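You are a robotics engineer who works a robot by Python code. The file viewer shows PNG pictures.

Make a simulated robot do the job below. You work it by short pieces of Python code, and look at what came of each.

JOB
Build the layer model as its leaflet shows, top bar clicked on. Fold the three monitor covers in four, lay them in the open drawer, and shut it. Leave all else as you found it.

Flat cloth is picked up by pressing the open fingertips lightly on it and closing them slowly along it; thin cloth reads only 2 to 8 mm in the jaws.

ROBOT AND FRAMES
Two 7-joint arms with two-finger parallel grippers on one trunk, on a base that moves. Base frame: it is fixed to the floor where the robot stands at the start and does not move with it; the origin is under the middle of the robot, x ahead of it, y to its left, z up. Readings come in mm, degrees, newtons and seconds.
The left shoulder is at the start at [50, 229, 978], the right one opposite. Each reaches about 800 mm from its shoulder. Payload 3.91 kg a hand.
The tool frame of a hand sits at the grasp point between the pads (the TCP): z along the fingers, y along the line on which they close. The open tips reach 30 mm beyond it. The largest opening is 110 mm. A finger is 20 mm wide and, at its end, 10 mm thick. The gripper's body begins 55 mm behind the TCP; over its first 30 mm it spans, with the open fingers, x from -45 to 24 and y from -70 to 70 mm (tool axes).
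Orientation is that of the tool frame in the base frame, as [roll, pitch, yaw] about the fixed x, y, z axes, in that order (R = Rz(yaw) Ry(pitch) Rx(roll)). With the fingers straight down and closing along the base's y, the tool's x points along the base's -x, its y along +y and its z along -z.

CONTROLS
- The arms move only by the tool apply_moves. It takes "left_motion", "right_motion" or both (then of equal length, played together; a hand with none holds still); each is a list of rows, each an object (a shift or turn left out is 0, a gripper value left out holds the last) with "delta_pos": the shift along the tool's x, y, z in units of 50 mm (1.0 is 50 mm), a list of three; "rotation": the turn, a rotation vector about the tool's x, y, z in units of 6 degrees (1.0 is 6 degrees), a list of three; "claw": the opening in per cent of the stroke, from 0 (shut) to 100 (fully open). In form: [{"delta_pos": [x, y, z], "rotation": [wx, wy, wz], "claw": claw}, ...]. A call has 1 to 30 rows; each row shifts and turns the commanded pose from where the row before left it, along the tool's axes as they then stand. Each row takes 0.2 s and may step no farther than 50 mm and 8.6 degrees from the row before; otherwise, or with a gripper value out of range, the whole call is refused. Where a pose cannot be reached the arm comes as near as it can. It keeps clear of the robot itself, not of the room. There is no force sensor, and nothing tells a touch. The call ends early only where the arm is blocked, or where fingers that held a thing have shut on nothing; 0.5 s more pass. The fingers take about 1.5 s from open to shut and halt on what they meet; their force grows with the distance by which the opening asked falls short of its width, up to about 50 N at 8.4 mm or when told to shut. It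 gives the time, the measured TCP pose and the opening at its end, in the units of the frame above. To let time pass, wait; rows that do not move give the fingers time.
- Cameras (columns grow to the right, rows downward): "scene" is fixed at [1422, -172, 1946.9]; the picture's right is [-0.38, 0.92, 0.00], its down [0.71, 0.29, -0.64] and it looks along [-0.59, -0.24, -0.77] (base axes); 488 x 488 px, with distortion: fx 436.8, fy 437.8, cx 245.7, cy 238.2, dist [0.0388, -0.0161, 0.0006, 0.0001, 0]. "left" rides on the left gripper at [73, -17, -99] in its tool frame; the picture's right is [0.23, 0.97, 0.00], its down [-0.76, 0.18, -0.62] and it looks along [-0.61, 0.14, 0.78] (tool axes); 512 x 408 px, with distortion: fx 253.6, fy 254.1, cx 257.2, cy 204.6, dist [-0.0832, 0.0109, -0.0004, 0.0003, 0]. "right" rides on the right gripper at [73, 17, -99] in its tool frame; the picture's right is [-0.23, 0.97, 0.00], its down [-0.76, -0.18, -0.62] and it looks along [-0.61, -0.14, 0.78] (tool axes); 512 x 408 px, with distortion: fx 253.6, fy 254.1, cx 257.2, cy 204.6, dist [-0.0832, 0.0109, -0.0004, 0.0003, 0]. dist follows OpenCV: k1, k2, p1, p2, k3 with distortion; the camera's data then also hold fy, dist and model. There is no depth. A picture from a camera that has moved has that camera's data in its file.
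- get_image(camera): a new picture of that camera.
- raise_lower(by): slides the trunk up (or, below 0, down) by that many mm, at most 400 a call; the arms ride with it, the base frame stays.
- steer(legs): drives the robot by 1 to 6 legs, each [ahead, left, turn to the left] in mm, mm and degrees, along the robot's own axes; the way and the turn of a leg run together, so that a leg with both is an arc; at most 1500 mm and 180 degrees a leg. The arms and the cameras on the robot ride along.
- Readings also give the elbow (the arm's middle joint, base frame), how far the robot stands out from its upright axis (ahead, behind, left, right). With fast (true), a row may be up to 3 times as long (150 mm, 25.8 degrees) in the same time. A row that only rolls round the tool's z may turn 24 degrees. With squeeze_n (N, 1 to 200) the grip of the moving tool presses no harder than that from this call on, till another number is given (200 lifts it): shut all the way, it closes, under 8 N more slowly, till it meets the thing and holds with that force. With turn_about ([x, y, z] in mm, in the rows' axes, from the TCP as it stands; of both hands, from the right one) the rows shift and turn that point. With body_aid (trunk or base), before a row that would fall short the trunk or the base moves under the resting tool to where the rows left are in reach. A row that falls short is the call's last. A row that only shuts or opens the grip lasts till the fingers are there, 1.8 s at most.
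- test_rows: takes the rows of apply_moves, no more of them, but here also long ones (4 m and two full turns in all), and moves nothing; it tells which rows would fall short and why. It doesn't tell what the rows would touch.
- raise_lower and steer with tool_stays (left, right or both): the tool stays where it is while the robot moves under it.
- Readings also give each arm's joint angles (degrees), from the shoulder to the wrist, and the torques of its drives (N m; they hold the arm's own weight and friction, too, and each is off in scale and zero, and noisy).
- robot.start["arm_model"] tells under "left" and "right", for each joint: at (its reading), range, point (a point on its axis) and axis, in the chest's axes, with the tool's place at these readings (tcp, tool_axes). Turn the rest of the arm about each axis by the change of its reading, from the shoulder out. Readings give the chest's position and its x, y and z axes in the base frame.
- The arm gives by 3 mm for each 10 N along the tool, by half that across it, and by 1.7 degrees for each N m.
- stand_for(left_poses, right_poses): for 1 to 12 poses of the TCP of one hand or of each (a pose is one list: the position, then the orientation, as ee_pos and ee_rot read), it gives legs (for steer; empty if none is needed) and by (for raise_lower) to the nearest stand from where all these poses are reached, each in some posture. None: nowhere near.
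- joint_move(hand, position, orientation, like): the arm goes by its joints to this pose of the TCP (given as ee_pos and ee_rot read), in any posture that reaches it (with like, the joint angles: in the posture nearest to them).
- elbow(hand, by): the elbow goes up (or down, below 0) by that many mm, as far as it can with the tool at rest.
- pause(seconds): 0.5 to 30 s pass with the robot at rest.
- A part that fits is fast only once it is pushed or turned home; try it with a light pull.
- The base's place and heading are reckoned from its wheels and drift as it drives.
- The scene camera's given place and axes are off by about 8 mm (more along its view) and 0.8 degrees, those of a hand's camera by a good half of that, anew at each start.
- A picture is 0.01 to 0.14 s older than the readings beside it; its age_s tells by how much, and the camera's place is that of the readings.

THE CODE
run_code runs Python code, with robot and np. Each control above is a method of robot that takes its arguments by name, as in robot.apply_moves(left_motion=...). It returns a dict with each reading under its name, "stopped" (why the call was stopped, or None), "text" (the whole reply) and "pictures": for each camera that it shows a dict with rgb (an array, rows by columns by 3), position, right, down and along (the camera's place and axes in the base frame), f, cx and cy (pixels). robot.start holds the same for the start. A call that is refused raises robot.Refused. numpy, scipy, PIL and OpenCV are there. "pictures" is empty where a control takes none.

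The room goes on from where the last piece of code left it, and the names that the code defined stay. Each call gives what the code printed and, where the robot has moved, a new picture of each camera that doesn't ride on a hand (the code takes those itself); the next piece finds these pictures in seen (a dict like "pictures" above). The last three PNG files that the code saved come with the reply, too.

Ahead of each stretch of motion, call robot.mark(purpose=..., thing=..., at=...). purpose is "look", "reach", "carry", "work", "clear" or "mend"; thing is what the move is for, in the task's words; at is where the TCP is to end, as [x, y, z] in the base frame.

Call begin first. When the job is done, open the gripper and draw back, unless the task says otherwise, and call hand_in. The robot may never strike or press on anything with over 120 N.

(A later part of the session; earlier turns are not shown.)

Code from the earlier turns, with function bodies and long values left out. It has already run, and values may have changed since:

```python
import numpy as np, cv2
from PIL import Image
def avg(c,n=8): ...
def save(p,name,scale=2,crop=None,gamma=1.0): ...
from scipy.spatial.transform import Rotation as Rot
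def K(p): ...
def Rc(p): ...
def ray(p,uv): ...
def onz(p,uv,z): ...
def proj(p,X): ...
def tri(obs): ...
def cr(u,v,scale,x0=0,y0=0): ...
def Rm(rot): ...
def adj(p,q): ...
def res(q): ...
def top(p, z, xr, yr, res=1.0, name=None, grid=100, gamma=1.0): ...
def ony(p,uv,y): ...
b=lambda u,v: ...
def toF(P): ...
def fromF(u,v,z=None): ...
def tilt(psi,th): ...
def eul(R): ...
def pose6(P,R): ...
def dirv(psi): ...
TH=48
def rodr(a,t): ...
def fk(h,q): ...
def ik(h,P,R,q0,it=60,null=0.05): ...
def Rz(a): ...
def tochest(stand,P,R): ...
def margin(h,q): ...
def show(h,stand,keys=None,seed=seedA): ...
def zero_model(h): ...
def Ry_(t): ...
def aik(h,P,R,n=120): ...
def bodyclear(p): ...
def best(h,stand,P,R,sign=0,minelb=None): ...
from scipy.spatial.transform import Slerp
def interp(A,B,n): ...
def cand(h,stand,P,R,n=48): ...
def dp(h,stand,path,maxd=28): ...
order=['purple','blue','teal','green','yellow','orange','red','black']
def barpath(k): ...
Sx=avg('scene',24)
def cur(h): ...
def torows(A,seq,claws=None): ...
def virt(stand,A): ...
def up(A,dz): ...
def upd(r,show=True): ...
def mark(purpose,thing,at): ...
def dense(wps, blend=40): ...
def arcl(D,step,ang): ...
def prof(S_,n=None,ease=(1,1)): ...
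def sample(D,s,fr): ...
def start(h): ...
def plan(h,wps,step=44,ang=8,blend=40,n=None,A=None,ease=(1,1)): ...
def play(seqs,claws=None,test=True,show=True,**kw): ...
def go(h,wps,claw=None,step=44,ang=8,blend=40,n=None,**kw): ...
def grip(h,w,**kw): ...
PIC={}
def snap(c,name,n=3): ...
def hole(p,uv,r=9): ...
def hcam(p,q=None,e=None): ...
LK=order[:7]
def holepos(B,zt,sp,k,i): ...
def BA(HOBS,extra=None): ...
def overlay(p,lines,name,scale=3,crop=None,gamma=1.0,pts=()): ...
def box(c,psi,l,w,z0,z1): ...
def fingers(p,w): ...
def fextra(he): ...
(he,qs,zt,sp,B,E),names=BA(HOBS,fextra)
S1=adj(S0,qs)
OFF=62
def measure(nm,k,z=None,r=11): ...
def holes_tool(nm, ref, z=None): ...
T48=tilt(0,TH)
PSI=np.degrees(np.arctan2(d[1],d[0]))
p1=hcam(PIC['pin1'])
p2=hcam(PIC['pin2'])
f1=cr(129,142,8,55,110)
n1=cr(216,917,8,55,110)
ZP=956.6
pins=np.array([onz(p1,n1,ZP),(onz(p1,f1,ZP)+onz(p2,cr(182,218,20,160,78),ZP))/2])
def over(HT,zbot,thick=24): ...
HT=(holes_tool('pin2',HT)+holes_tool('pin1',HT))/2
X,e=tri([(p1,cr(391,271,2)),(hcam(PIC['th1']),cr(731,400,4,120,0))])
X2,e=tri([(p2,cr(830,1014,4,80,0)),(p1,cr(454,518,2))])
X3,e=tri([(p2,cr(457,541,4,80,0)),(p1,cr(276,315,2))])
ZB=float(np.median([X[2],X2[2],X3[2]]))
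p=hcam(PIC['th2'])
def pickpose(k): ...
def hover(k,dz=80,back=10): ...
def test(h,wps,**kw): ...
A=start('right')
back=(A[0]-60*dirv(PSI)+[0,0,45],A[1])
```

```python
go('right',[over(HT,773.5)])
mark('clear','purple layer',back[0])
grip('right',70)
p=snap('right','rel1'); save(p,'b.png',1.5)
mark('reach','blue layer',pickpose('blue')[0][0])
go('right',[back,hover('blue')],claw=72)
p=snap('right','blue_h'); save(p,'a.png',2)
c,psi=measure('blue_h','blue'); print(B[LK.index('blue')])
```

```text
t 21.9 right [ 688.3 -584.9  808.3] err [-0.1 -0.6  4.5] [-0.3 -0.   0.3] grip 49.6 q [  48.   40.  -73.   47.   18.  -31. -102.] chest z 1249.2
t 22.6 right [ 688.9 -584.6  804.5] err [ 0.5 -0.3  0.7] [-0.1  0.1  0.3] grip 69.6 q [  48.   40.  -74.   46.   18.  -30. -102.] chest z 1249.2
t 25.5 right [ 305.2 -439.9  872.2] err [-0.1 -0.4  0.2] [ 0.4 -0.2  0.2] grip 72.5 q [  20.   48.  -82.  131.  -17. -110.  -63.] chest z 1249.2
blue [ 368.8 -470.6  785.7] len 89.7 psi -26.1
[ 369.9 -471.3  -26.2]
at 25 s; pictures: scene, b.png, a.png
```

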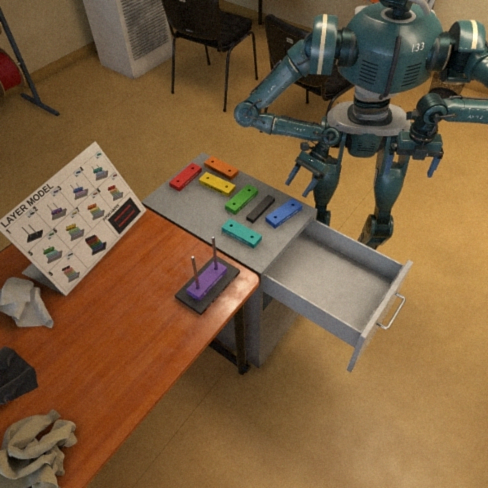

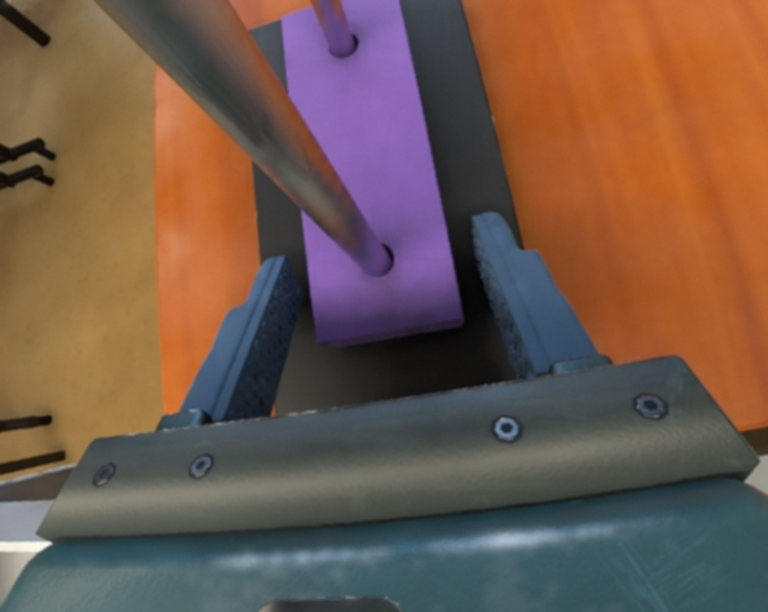

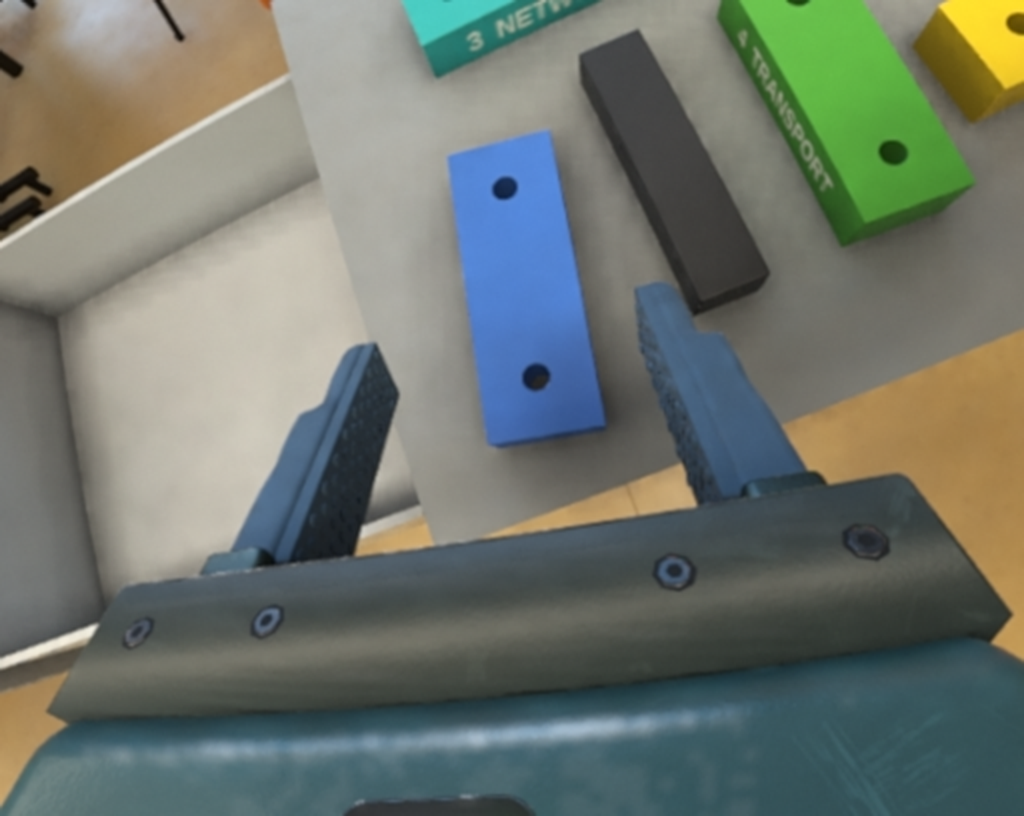

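```python
def shift(pa,pb,crop):
    a=cv2.cvtColor(pa['rgb'][crop[1]:crop[3],crop[0]:crop[2]],cv2.COLOR_RGB2GRAY).astype(np.float32); c=cv2.cvtColor(pb['rgb'][crop[1]:crop[3],crop[0]:crop[2]],cv2.COLOR_RGB2GRAY).astype(np.float32)
    W=np.eye(2,3,dtype=np.float32); cc,W=cv2.findTransformECC(a,c,W,cv2.MOTION_TRANSLATION,(3,100,1e-6),None,1); return np.round(W[:,2],2).tolist(),round(cc,3)
def basecheck():
    s_=snap('scene','s',10); print('base shift px',shift(Sx,s_,(172,288,186,304)),shift(Sx,s_,(193,305,210,318)),shift(Sx,s_,(187,251,199,263)))
basecheck()
ZB=777.5
def pick(k,c,psi,wps=()):
    G=(np.array([c[0],c[1],792.0])-OFF*dirv(psi),tilt(psi,TH))
    mark('reach',k+' layer',G[0])
    if go('right',list(wps)+[G],claw=68,step=40 if wps else 35,blend=45) is None: return None
    snap('right',k+'_g'); c2,psi2=measure(k+'_g',k)
    P,R=cur('right'); ref=np.array([R.T@(c2+s*45*dirv(psi2)-P) for s in (-1,1)]); print('in hand',(ref@T48.T).tolist() and ref@T48.T)
    return ref
ref=pick('blue',c,psi)
save(PIC['blue_g'],'a.png',1.5)
```

```text
Traceback (most recent call last):
  File "code27", line 7, in <module>
    basecheck()
    ~~~~~~~~~^^
  File "code27", line 6, in basecheck
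    s_=snap('scene','s',10); print('base shift px',shift(Sx,s_,(172,288,186,304)),shift(Sx,s_,(193,305,210,318)),shift(Sx,s_,(187,251,199,263)))
                                                                                                                 ~~~~~^^^^^^^^^^^^^^^^^^^^^^^^^
  File "code27", line 4, in shift
    W=np.eye(2,3,dtype=np.float32); cc,W=cv2.findTransformECC(a,c,W,cv2.MOTION_TRANSLATION,(3,100,1e-6),None,1); return np.round(W[:,2],2).tolist(),round(cc,3)
                                         ~~~~~~~~~~~~~~~~~~~~^^^^^^^^^^^^^^^^^^^^^^^^^^^^^^^^^^^^^^^^^^^^^^^^^^
cv2.error: OpenCV(4.12.0) /io/opencv/modules/video/src/ecc.cpp:589: error: (-7:Iterations do not converge) The algorithm stopped before its convergence. The correlation is going to be minimized. Images may be uncorrelated or non-overlapped in function 'findTransformECC'
at 25 s; pictures: none, as the robot has not moved
```

```python
def basecheck():
    s_=snap('scene','s',10)
    try: print('base shift px',shift(Sx,s_,(170,288,184,304)),shift(Sx,s_,(193,305,210,318)))
    except Exception as ex: print('no match')
basecheck()
ZB=777.5
def pick(k,c,psi,wps=()):
    G=(np.array([c[0],c[1],792.0])-OFF*dirv(psi),tilt(psi,TH))
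    mark('reach',k+' layer',G[0])
    if go('right',list(wps)+[G],claw=68,step=40 if wps else 35,blend=45) is None: return None
    snap('right',k+'_g'); c2,psi2=measure(k+'_g',k)
    P,R=cur('right'); ref=np.array([R.T@(c2+s*45*dirv(psi2)-P) for s in (-1,1)]); print('in hand',ref@T48.T)
    return ref
ref=pick('blue',c,psi)
save(PIC['blue_g'],'a.png',1.5)
```

```text
base shift px ([-0.029999999329447746, 0.0], 0.998) ([-0.05999999865889549, -0.019999999552965164], 0.993)
t 26.8 right [ 313.2 -443.4  791.1] err [ 0.1 -0.1 -0.9] [0.1 0.2 0.1] grip 67.7 q [ 17.  44. -84. 114. -19. -99. -58.] chest z 1249.2
blue [ 367.9 -470.5  785.7] len 88.9 psi -26.2
in hand [[ 16.1  -0.3  -5.4]
 [106.1  -0.5  -5. ]]
at 27 s; pictures: scene, a.png
```

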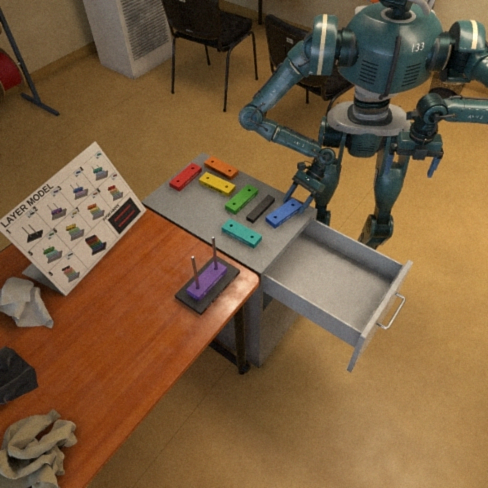

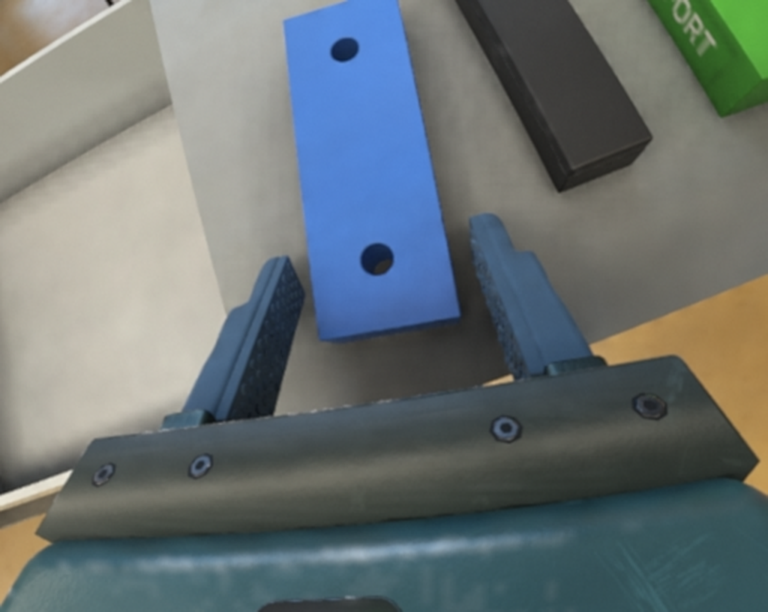

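```python
def inhand(nm,ref):
    H_=holes_tool(nm,ref); p=hcam(PIC[nm]); ct=p['R'].T@(p['position']-p['P'])
    H_=ct+(H_-ct)*90.1/np.linalg.norm(H_[1]-H_[0]); print('HT',(H_@T48.T).round(1).tolist()); return H_
def thread(k,ref):
    global HT
    grip('right',0,squeeze_n=45); snap('right',k+'_c'); HT=inhand(k+'_c',ref)
    n=order.index(k); mark('carry',k+' layer',over(HT,ZB+24*n)[0])
    A=start('right'); O=over(HT,967); mid=over(HT,985)
    lift=up(A,110)
    far=(mid[0]*0.55+lift[0]*0.45,Slerp([0,1],Rot.from_matrix([A[1],mid[1]]))(0.6).as_matrix()); far[0][2]=mid[0][2]
    if go('right',[lift,far,O],blend=[0,60,80,0]) is None: return
    snap('right',k+'_o'); HT2=inhand(k+'_o',HT)
    if np.abs(HT2-HT).max()>2: print('moved in hand'); return
    go('right',[over(HT,938)],step=10)
    p=snap('right',k+'_t'); overlay(hcam(p),[],'a.png',3,(120,0,380,260),pts=pins)
thread('blue',ref)
```

```text
t 27.8 right [ 313.3 -443.9  792. ] err [ 0.2 -0.6  0. ] [0.1 0.2 0.1] grip 49.6 q [ 17.  44. -84. 115. -19. -98. -58.] chest z 1249.2
HT [[16.6, 0.0, -7.2], [106.7, 0.2, -6.9]]
t 31.6 right [ 688.2 -584.5  997.3] err [-0.3 -0.4 -0.8] [0.2 0.1 0.1] grip 49.6 q [  53.   56.  -57.   79.   31.  -57. -120.] chest z 1249.1
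HT [[16.5, 0.4, -7.2], [106.6, 0.2, -6.9]]
t 33.6 right [ 688.7 -584.5  968.6] err [ 0.2 -0.4 -0.5] [0.2 0.1 0.2] grip 49.6 q [  51.   55.  -58.   76.   29.  -54. -119.] chest z 1249.1
at 34 s; pictures: scene, a.png
```

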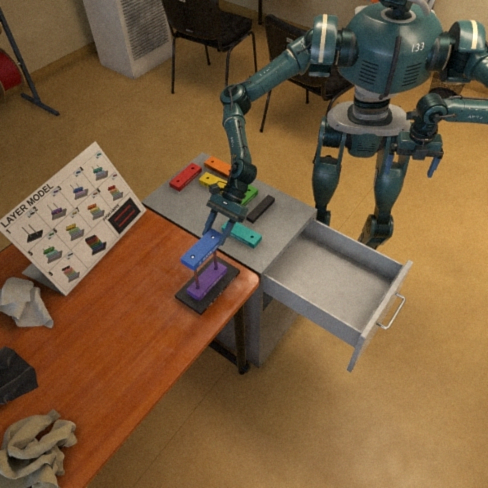

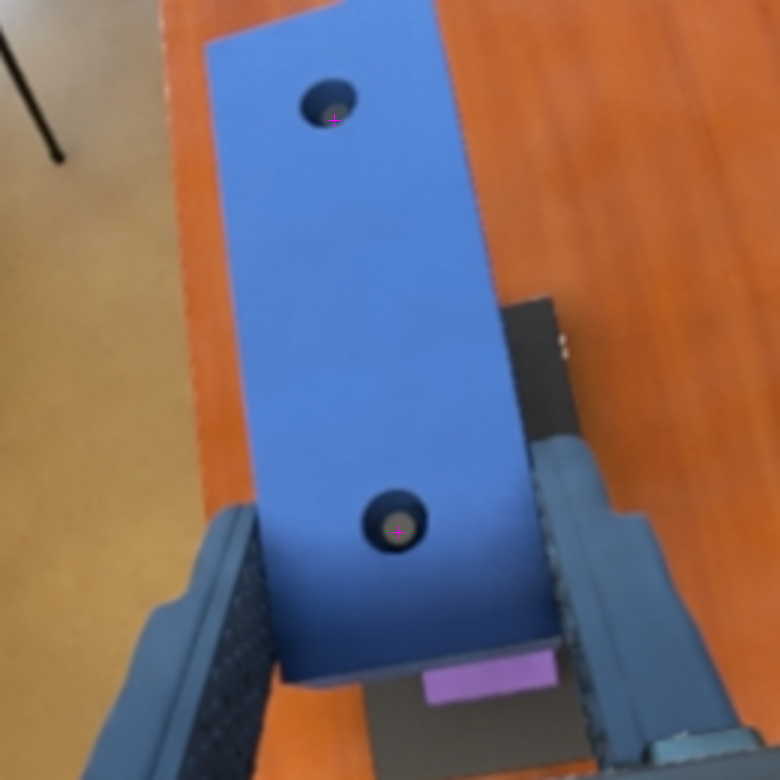

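```python
def setdown(k):
    n=order.index(k); go('right',[over(HT,ZB+24*n+0.8)],step=28)
    A=start('right'); back=(A[0]-65*dirv(PSI)+[0,0,40],A[1])
    mark('clear',k+' layer',back[0]); grip('right',68,show=False)
    save(snap('right',k+'_r',1),'b.png',1)
    return back
def nextpick(k,back):
    x,y,ps=B[LK.index(k)]
    return pick(k,(x,y),ps,[back,hover(k,70,8)])
back=setdown('blue')
ref=nextpick('teal',back)
save(PIC['teal_g'],'a.png',1.5)
```

```text
t 35.4 right [ 688.2 -584.7  833.2] err [-0.3 -0.6 -0.2] [0.1 0.2 0.3] grip 49.6 q [  44.   43.  -60.   54.   17.  -36. -111.] chest z 1249.1
t 39.6 right [ 529.2 -518.7  792.1] err [0.  0.2 0.1] [0.2 0.1 0.2] grip 67.7 q [  46.   14.  -46.   32.    6. -100.  -48.] chest z 1249.1
teal [ 514.9 -577.5  785.7] len 89.5 psi -103.4
in hand [[ 15.5  -0.3  -6.4]
 [105.5  -0.3  -6. ]]
at 40 s; pictures: scene, b.png, a.png
```

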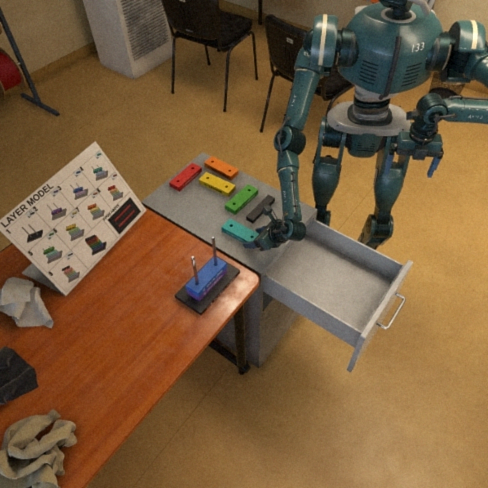

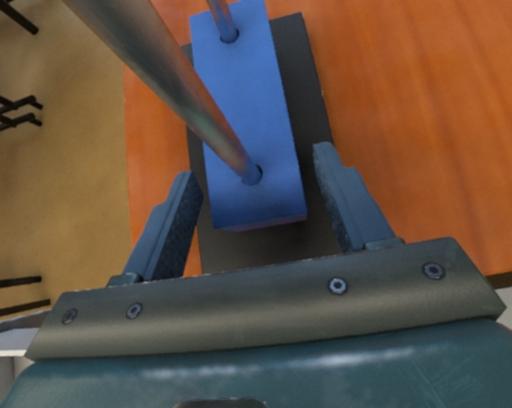

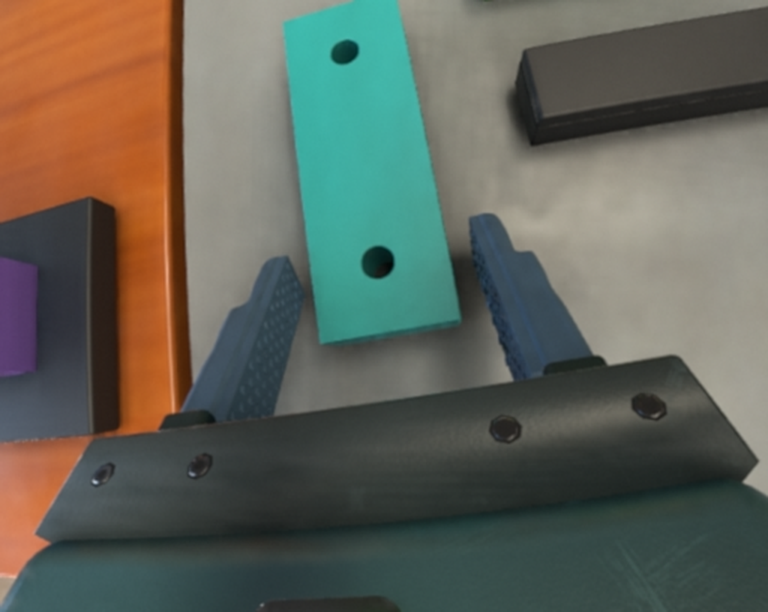

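```python
def pinclear(seq):
    # least gap between the held bar (and fingers) and the pins, along a path
    m=1e9
    for P,R in seq:
        Hh=R@T48.T
        for X in pins:
            for z in np.arange(780,957.1,8)[::-1]:
                q=Hh.T@(np.array([X[0],X[1],z])-P); d=np.maximum(np.abs(q-np.array([60,0,-18]))-np.array([72,35,13]),0); m=min(m,np.linalg.norm(d))
    return m
def thread(k,ref):
    global HT
    grip('right',0,squeeze_n=45); snap('right',k+'_c'); HT=inhand(k+'_c',ref)
    n=order.index(k); mark('carry',k+' layer',over(HT,ZB+24*n)[0])
    A=start('right'); O=over(HT,967); mid=over(HT,985)
    lift=up(A,110)
    far=(mid[0]*0.55+lift[0]*0.45,Slerp([0,1],Rot.from_matrix([A[1],mid[1]]))(0.55).as_matrix()); far[0][2]=mid[0][2]
    seq=plan('right',[lift,far,O],blend=[0,60,80,0]); cl=pinclear(seq); print('pin clearance',round(cl,1))
    if cl<7 or play({'right':seq}) is None: return
    snap('right',k+'_o'); HT2=inhand(k+'_o',HT)
    if np.abs(HT2-HT).max()>2: print('moved in hand'); return
    go('right',[over(HT,938)],step=10)
    p=snap('right',k+'_t'); overlay(hcam(p),[],'a.png',3,(120,0,380,260),pts=pins)
thread('teal',ref)
```

```text
t 40.7 right [ 529.2 -518.7  792. ] err [0.  0.2 0. ] [0.3 0.1 0.2] grip 49.6 q [  46.   14.  -46.   32.    6. -100.  -48.] chest z 1249.1
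HT [[16.4, -0.1, -7.1], [106.5, -0.5, -6.7]]
pin clearance 10.9
t 44.4 right [ 689.  -584.7  998. ] err [ 0.3 -0.6  0.1] [ 0.1  0.2 -0.2] grip 49.6 q [  70.   60.  -83.   79.   37.  -52. -111.] chest z 1248.7
HT [[16.1, 0.6, -6.8], [106.1, -0.5, -6.5]]
t 45.7 right [ 688.8 -584.4  968.6] err [ 0.1 -0.3 -0.3] [ 0.   0.1 -0.3] grip 49.6 q [  67.   58.  -83.   76.   34.  -49. -108.] chest z 1248.7
at 46 s; pictures: scene, a.png
```

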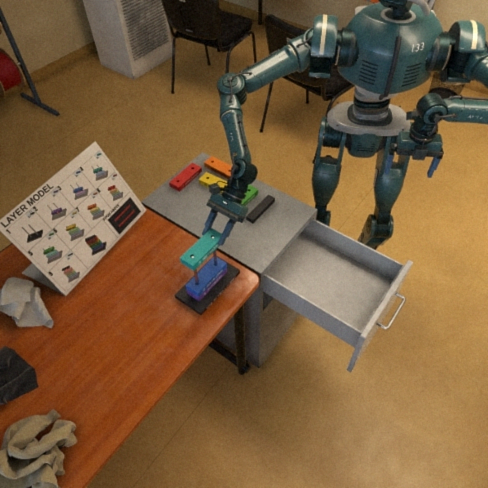

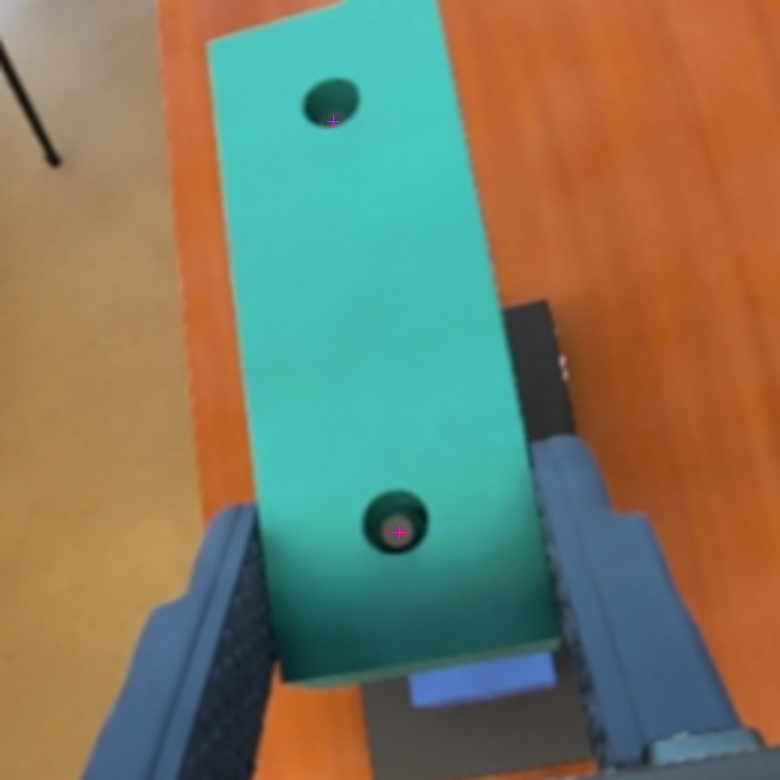

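```python
back=setdown('teal')
ref=nextpick('green',back)
save(PIC['green_g'],'a.png',1.5)
```

```text
t 47.4 right [ 688.4 -584.2  858. ] err [-0.3 -0.1  0.8] [-0.   0.1 -0.2] grip 49.6 q [ 56.  48. -84.  60.  24. -37. -99.] chest z 1248.7
t 51.1 right [ 300.1 -623.4  791.8] err [-0.6  1.  -0.2] [ 0.  -0.1 -0. ] grip 67.7 q [  21.   75. -102.  116.  -32.  -71.  -40.] chest z 1249.7
green [ 358.8 -641.4  785.7] len 89.4 psi -16.2
in hand [[ 16.4  -0.8  -6.1]
 [106.4  -0.3  -6.3]]
at 51 s; pictures: scene, b.png, a.png
```

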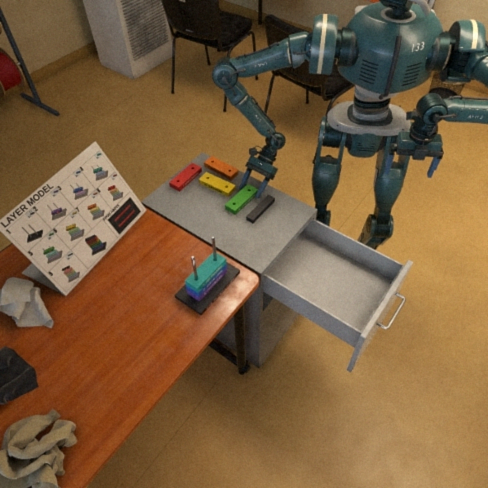

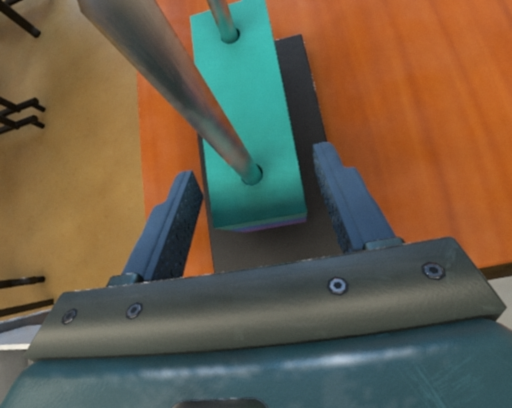

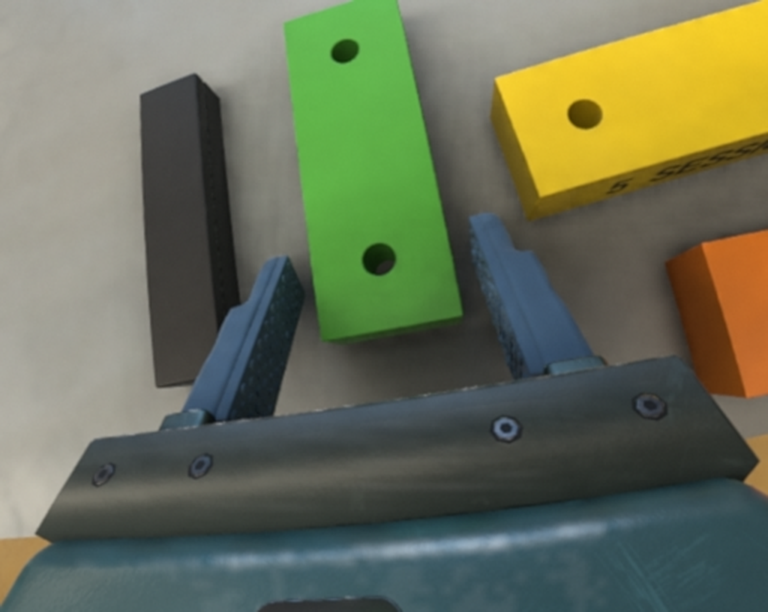

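```python
thread('green',ref)
```

```text
t 52.2 right [ 300.8 -623.8  791.9] err [ 0.1  0.6 -0.1] [ 0.  -0.1 -0. ] grip 49.6 q [  21.   76. -102.  116.  -32.  -71.  -40.] chest z 1249.7
HT [[15.8, 0.1, -6.8], [105.9, 0.3, -6.9]]
pin clearance 10.8
t 55.4 right [ 688.8 -584.5  998.7] err [-0.4 -0.2  0.9] [0.3 0.1 0.1] grip 49.6 q [  60.   58.  -68.   79.   34.  -55. -116.] chest z 1248.5
HT [[16.2, 0.7, -7.2], [106.3, 0.3, -7.3]]
t 56.9 right [ 688.8 -584.8  968.6] err [-0.4 -0.5 -0.2] [0.3 0.  0.1] grip 49.6 q [  58.   57.  -69.   76.   31.  -52. -114.] chest z 1248.5
at 57 s; pictures: scene, a.png
```

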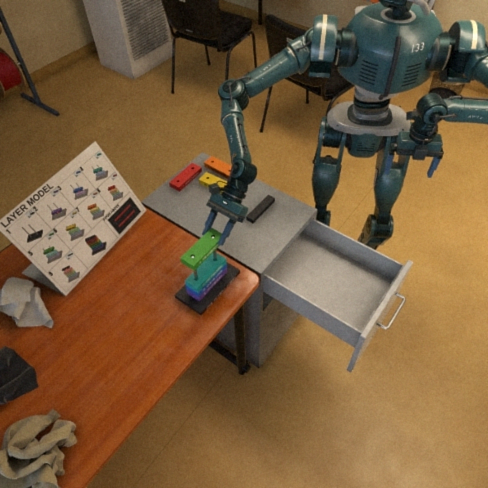

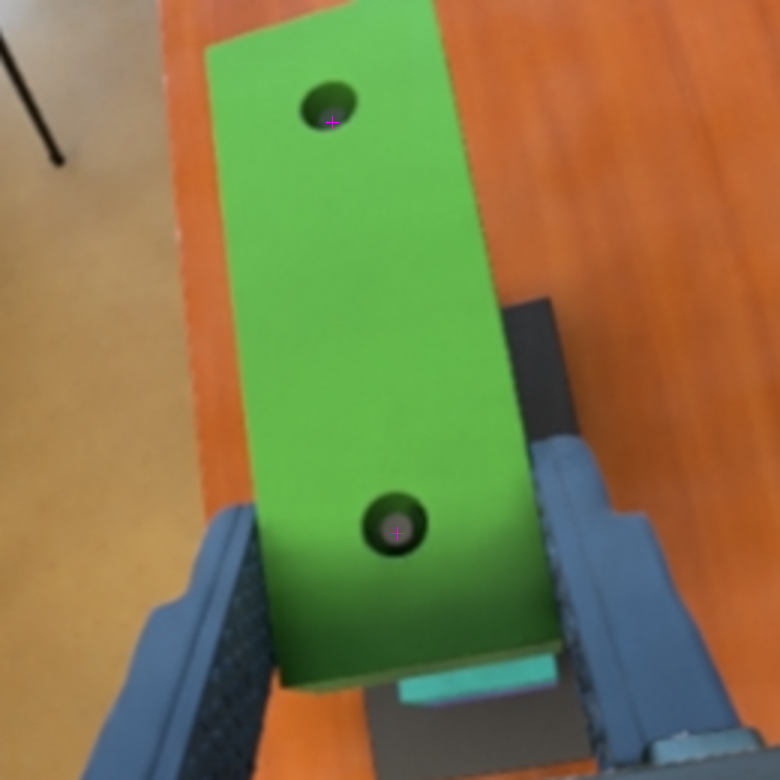

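```python
back=setdown('green')
ref=nextpick('yellow',back)
save(PIC['yellow_g'],'a.png',1.5)
```

```text
t 58.2 right [ 688.7 -584.5  881.2] err [-0.5 -0.2  0.1] [0.2 0.  0.1] grip 49.6 q [  51.   50.  -70.   64.   24.  -42. -108.] chest z 1248.5
t 62.4 right [ 332.3 -700.5  791.5] err [-0.9  0.2 -0.5] [-0.1 -0.1 -0.2] grip 67.7 q [ 18.  63. -63.  94.  33. -98. -23.] chest z 1250.3
yellow [ 320.6 -761.2  785.7] len 90.2 psi -101.1
in hand [[ 16.8   0.4  -5.8]
 [106.8   1.4  -6. ]]
at 62 s; pictures: scene, b.png, a.png
```

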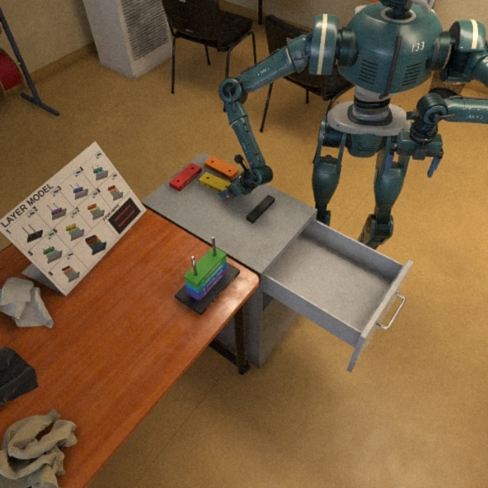

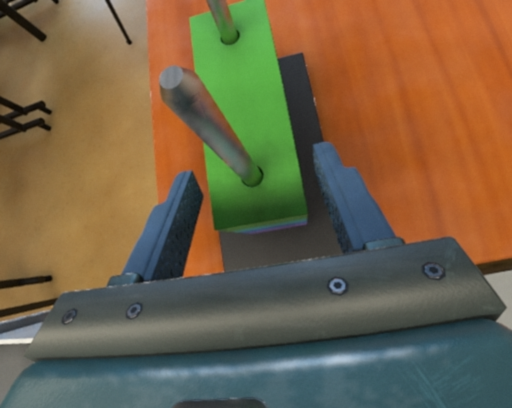

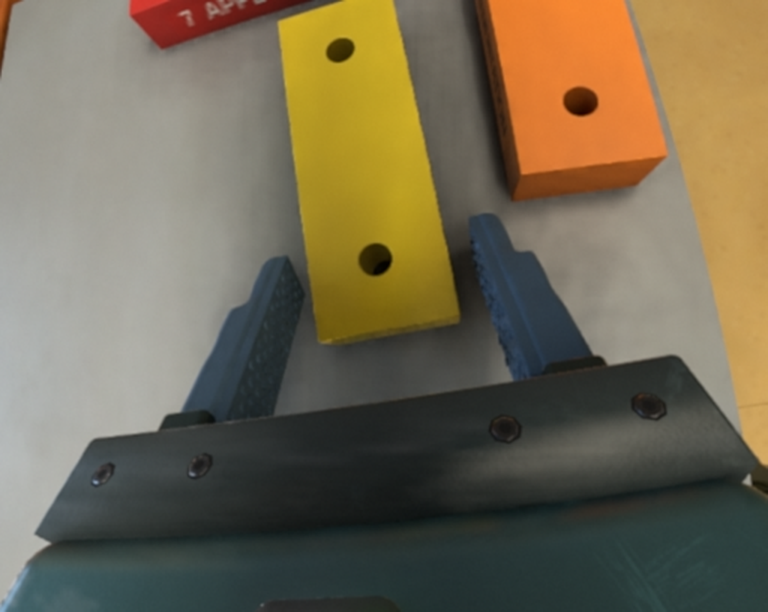

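```python
thread('yellow',ref)
# orange: labels on both sides, so grip it from the same end as yellow if that is in reach
i=LK.index('orange'); B[i,2]-=180
A=over(HT,ZB+24*4); bk=(A[0]-65*dirv(PSI)+[0,0,40],A[1])
print(test('right',[A,bk,hover('orange'),pickpose('orange')[0],up(pickpose('orange')[0],110),over(HT,980)]))
```

```text
t 63.4 right [ 332.8 -700.   792. ] err [-0.4  0.7  0. ] [-0.  -0.1 -0.2] grip 49.6 q [ 18.  63. -63.  94.  33. -98. -23.] chest z 1250.3
HT [[17.3, 0.1, -5.7], [107.4, -0.1, -5.8]]
pin clearance 9.7
t 67.1 right [ 687.9 -584.6  997.5] err [ 0.1 -0.6  0.8] [ 0.2 -0.3  0.1] grip 49.6 q [  54.   57.  -59.   79.   31.  -56. -119.] chest z 1248.8
HT [[16.7, -0.1, -5.2], [106.8, -0.2, -5.4]]
t 68.5 right [ 687.6 -584.9  968. ] err [-0.2 -0.9  0.3] [ 0.2 -0.2  0.1] grip 49.6 q [  52.   56.  -60.   76.   29.  -53. -117.] chest z 1248.8
every row is in reach
at 69 s; pictures: scene, a.png
```

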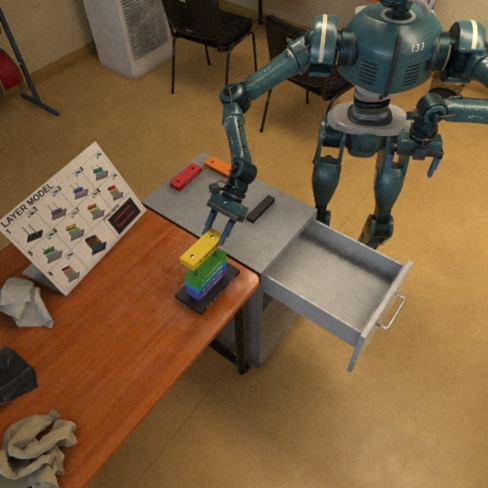

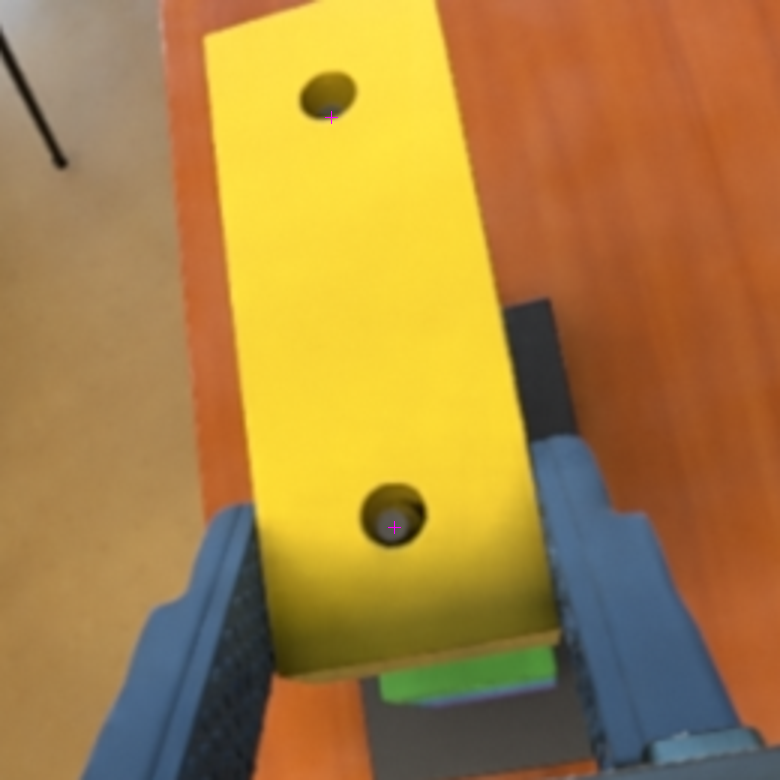

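```python
back=setdown('yellow')
ref=nextpick('orange',back)
save(PIC['orange_g'],'a.png',1.5)
```

```text
t 69.8 right [ 687.4 -584.9  904.6] err [-0.4 -0.9  0.6] [ 0.1 -0.2  0.1] grip 49.6 q [  48.   51.  -61.   69.   23.  -46. -113.] chest z 1248.8
t 74.4 right [ 246.1 -725.4  790.7] err [-0.7  0.3 -1.3] [ 0.  -0.3 -0.1] grip 67.7 q [  4.  71. -61. 105.  34. -94. -11.] chest z 1249.3
orange [ 229.4 -785.8  785.7] len 89.9 psi -105.6
in hand [[ 17.7   0.3  -5. ]
 [107.7   0.5  -4.8]]
at 74 s; pictures: scene, b.png, a.png
```

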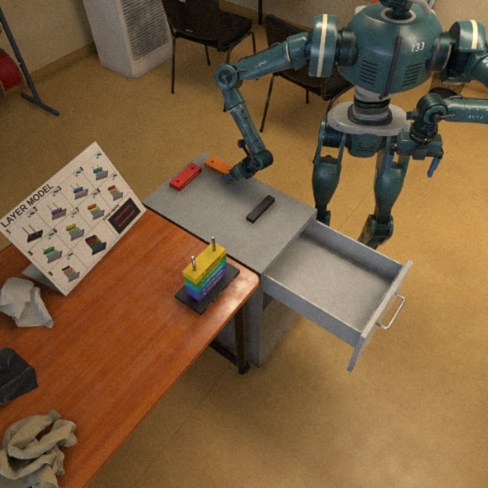

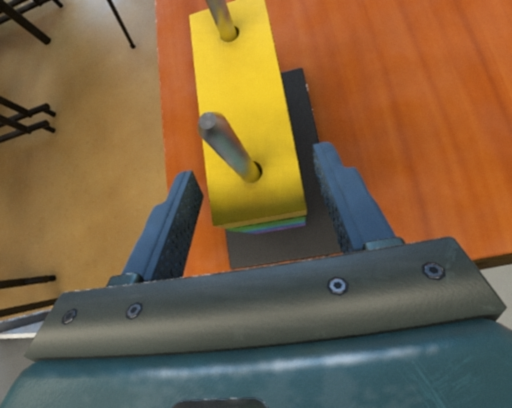

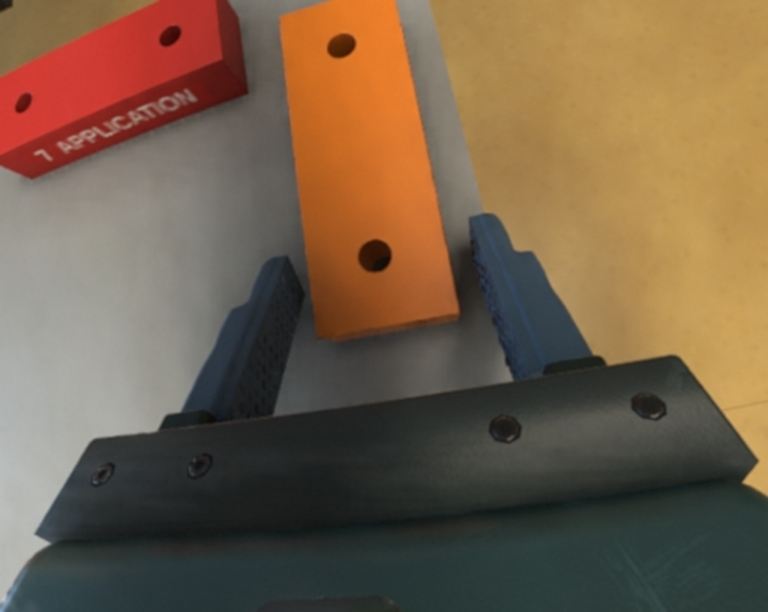

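```python
thread('orange',ref)
```

```text
t 75.5 right [ 246.  -725.4  791.2] err [-0.8  0.3 -0.8] [ 0.1 -0.4  0. ] grip 49.6 q [  4.  71. -61. 105.  34. -94. -11.] chest z 1249.3
HT [[17.2, 0.2, -4.6], [107.3, 0.4, -4.5]]
pin clearance 8.5
t 79.2 right [ 686.9 -584.4  996.6] err [-1.  -0.4  1.1] [ 0.1 -0.2  0.2] grip 49.6 q [  49.   55.  -51.   79.   29.  -58. -122.] chest z 1248.5
HT [[17.8, 0.4, -5.3], [107.9, 0.4, -5.1]]
t 80.5 right [ 687.4 -584.4  967.1] err [-0.5 -0.4  0.6] [ 0.1 -0.2  0.1] grip 49.6 q [  47.   54.  -52.   76.   26.  -55. -120.] chest z 1248.5
at 80 s; pictures: scene, a.png
```

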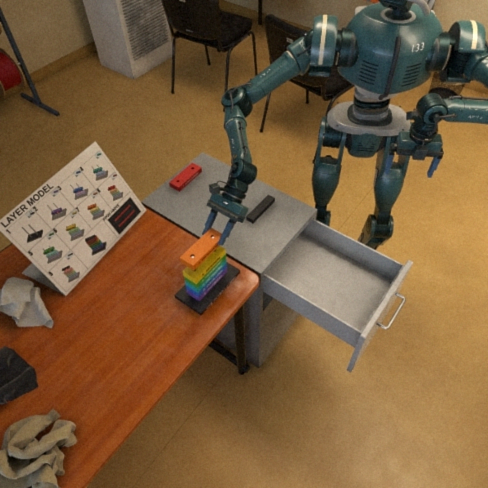

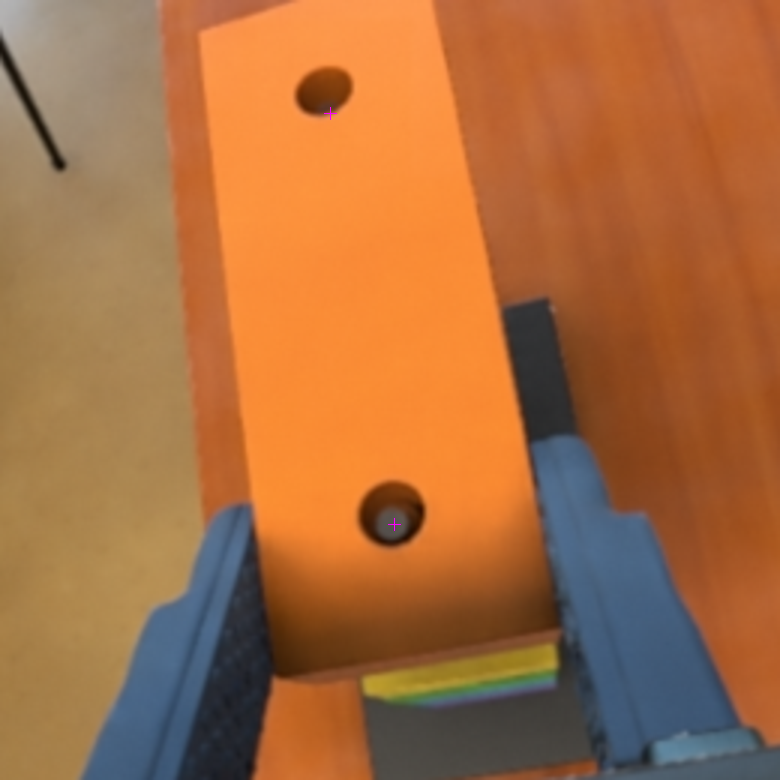

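```python
back=setdown('orange')
ref=nextpick('red',back)
save(PIC['red_g'],'a.png',1.5)
```

```text
t 81.5 right [ 687.3 -584.4  927.3] err [-0.6 -0.4  0.5] [ 0.1 -0.2  0.1] grip 49.6 q [  45.   51.  -53.   72.   23.  -50. -118.] chest z 1248.5
t 86.0 right [ 266.8 -879.6  791. ] err [-0.2  0.7 -1. ] [ 0.3 -0.1 -0.2] grip 67.7 q [   4.   87. -101.   80.  -69.  -52.   12.] chest z 1248.5
red [ 326.1 -894.3  785.7] len 90.4 psi -12.5
in hand [[ 16.1  -1.3  -5.3]
 [106.1   0.1  -5.3]]
at 86 s; pictures: scene, b.png, a.png
```

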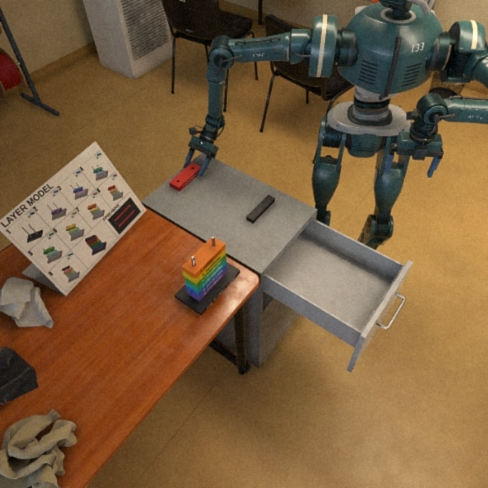

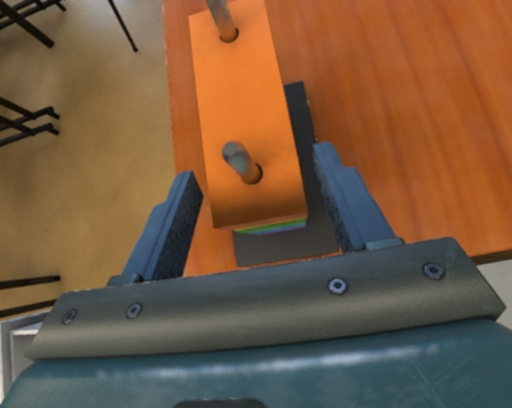

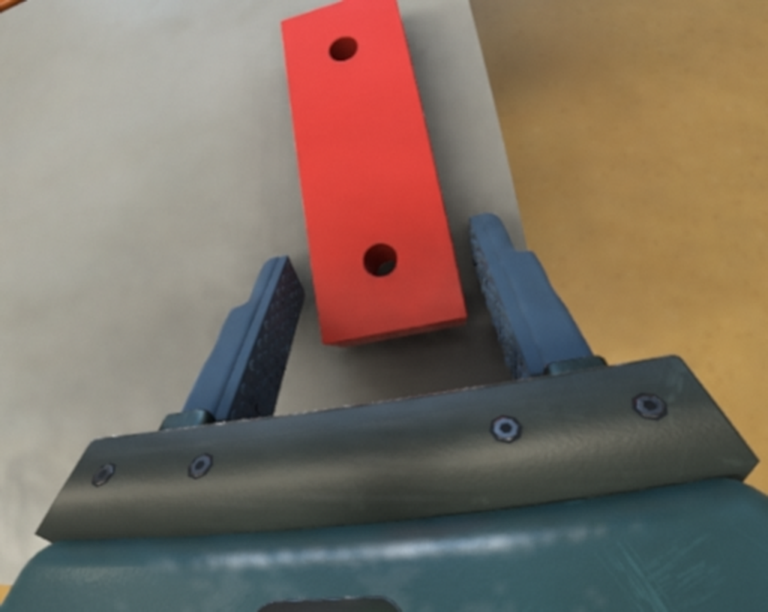

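```python
thread('red',ref)
save(PIC['green_g'],'b.png',4,(70,30,190,270),0.6)
save(PIC['blue_h'],'c.png',6,(275,0,400,165),0.6)
```

```text
t 87.2 right [ 266.7 -879.5  791.3] err [-0.3  0.8 -0.7] [ 0.3 -0.1 -0.1] grip 49.6 q [   4.   87. -101.   80.  -69.  -52.   12.] chest z 1248.5
HT [[15.5, 0.3, -5.2], [105.6, 1.0, -5.3]]
pin clearance 9.2
t 91.1 right [ 689.1 -584.7  996. ] err [-0.4 -0.2 -0.2] [ 0.5 -0.2  0.1] grip 49.6 q [-66. 142.  15.  79.  46. -26. -65.] chest z 1249.0
HT [[15.5, 0.7, -5.3], [105.6, 1.1, -5.3]]
NOT RUN: right hand would fall short: row 3, 4 (row 3: joint 1, 2 at its end (1 is at the shoulder); short by 5.0 mm and 0.0 degrees; another posture of the arm reaches the last pose; with body_aid the robot looks for a place from which the rows are in reach)
at 91 s; pictures: scene, a.png, b.png, c.png
```

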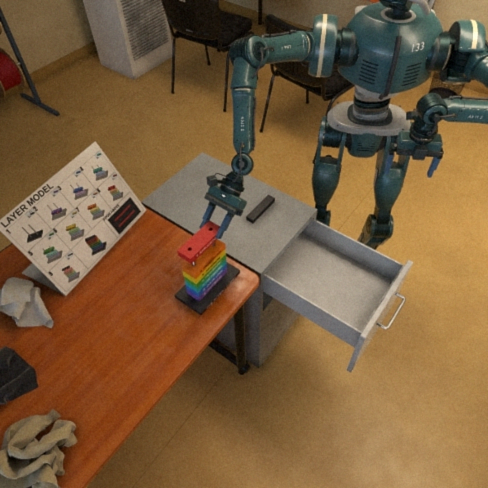

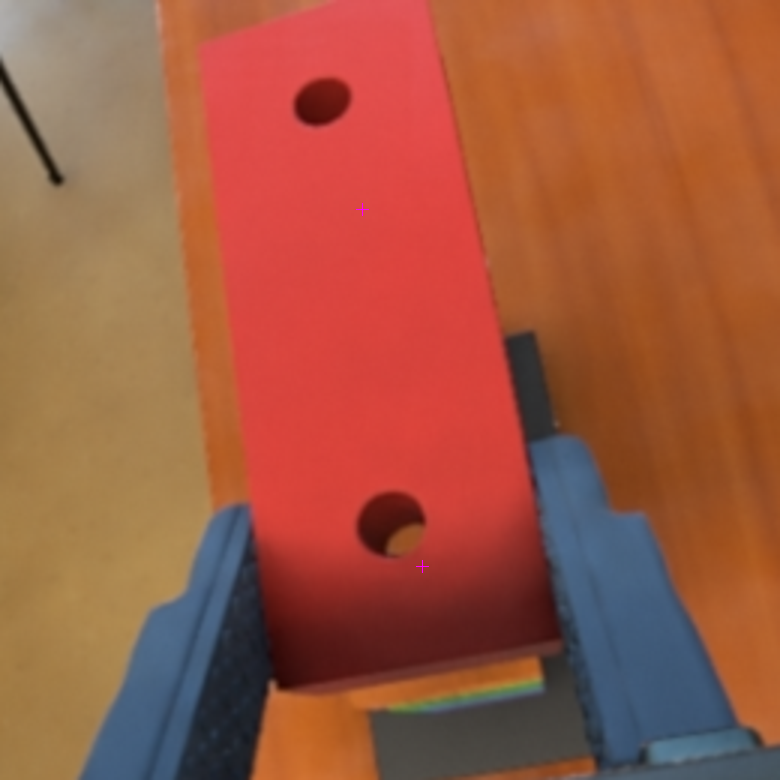

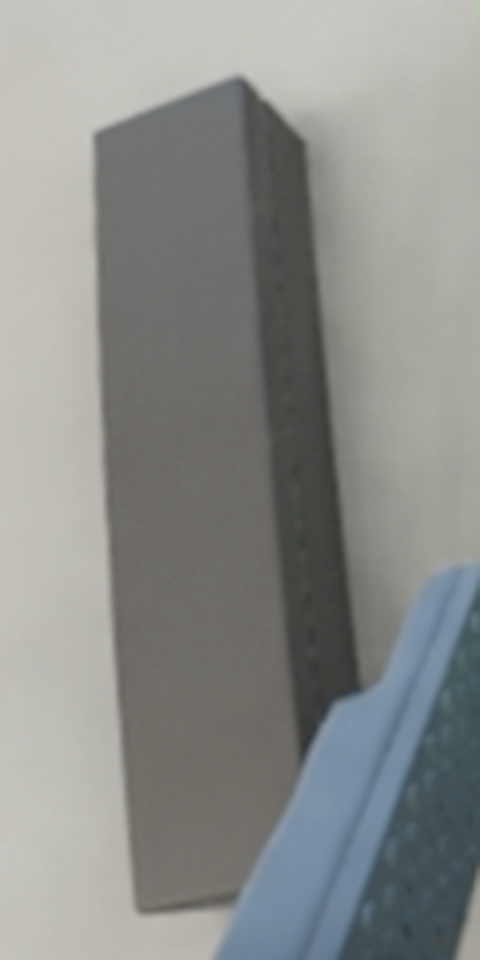

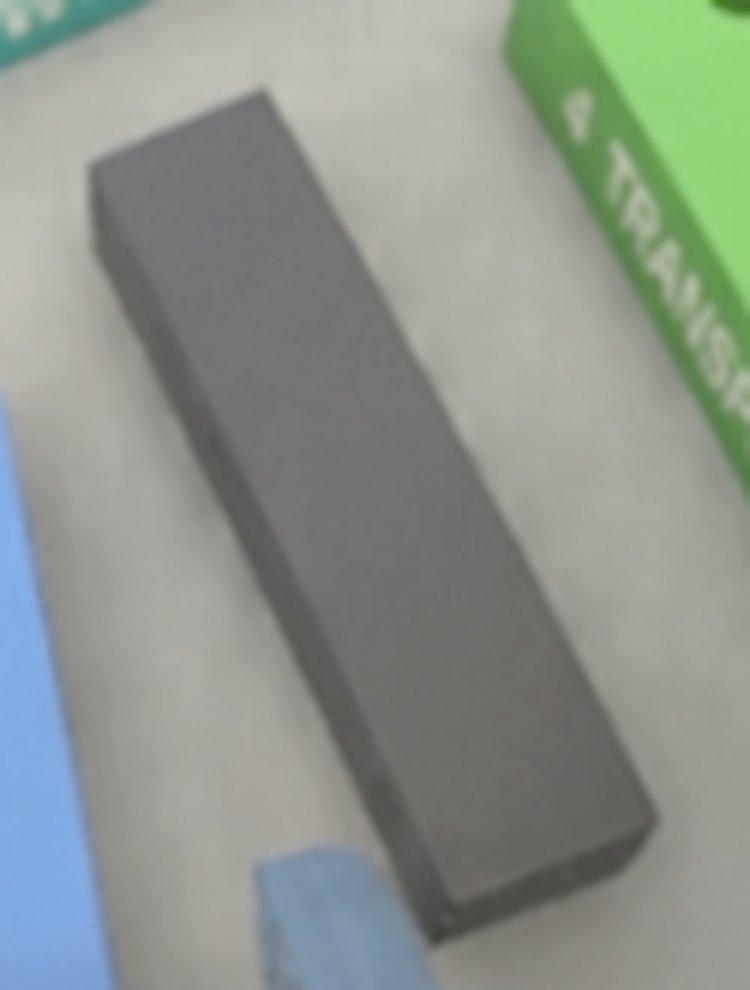

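```python
ims=[]
for nm in ('orange_o','yellow_o','red_o'):
    p=hcam(PIC[nm]); X=np.array([829.9,-680.4,773.3])
    overlay(p,box(pins.mean(0),-15.07,140,50,ZB+24*(order.index(nm[:-2])-1),ZB+24*order.index(nm[:-2]))[:1]+box(pins.mean(0),-15.07,200,110,760,775)[:1],'t.png',5,(225,90,325,270),0.7,pts=[X,pins[0]])
    ims.append(np.array(Image.open('t.png')))
Image.fromarray(np.concatenate(ims,1)).save('a.png')
import os; os.remove('t.png')
```

```text
at 91 s; pictures: a.png
```

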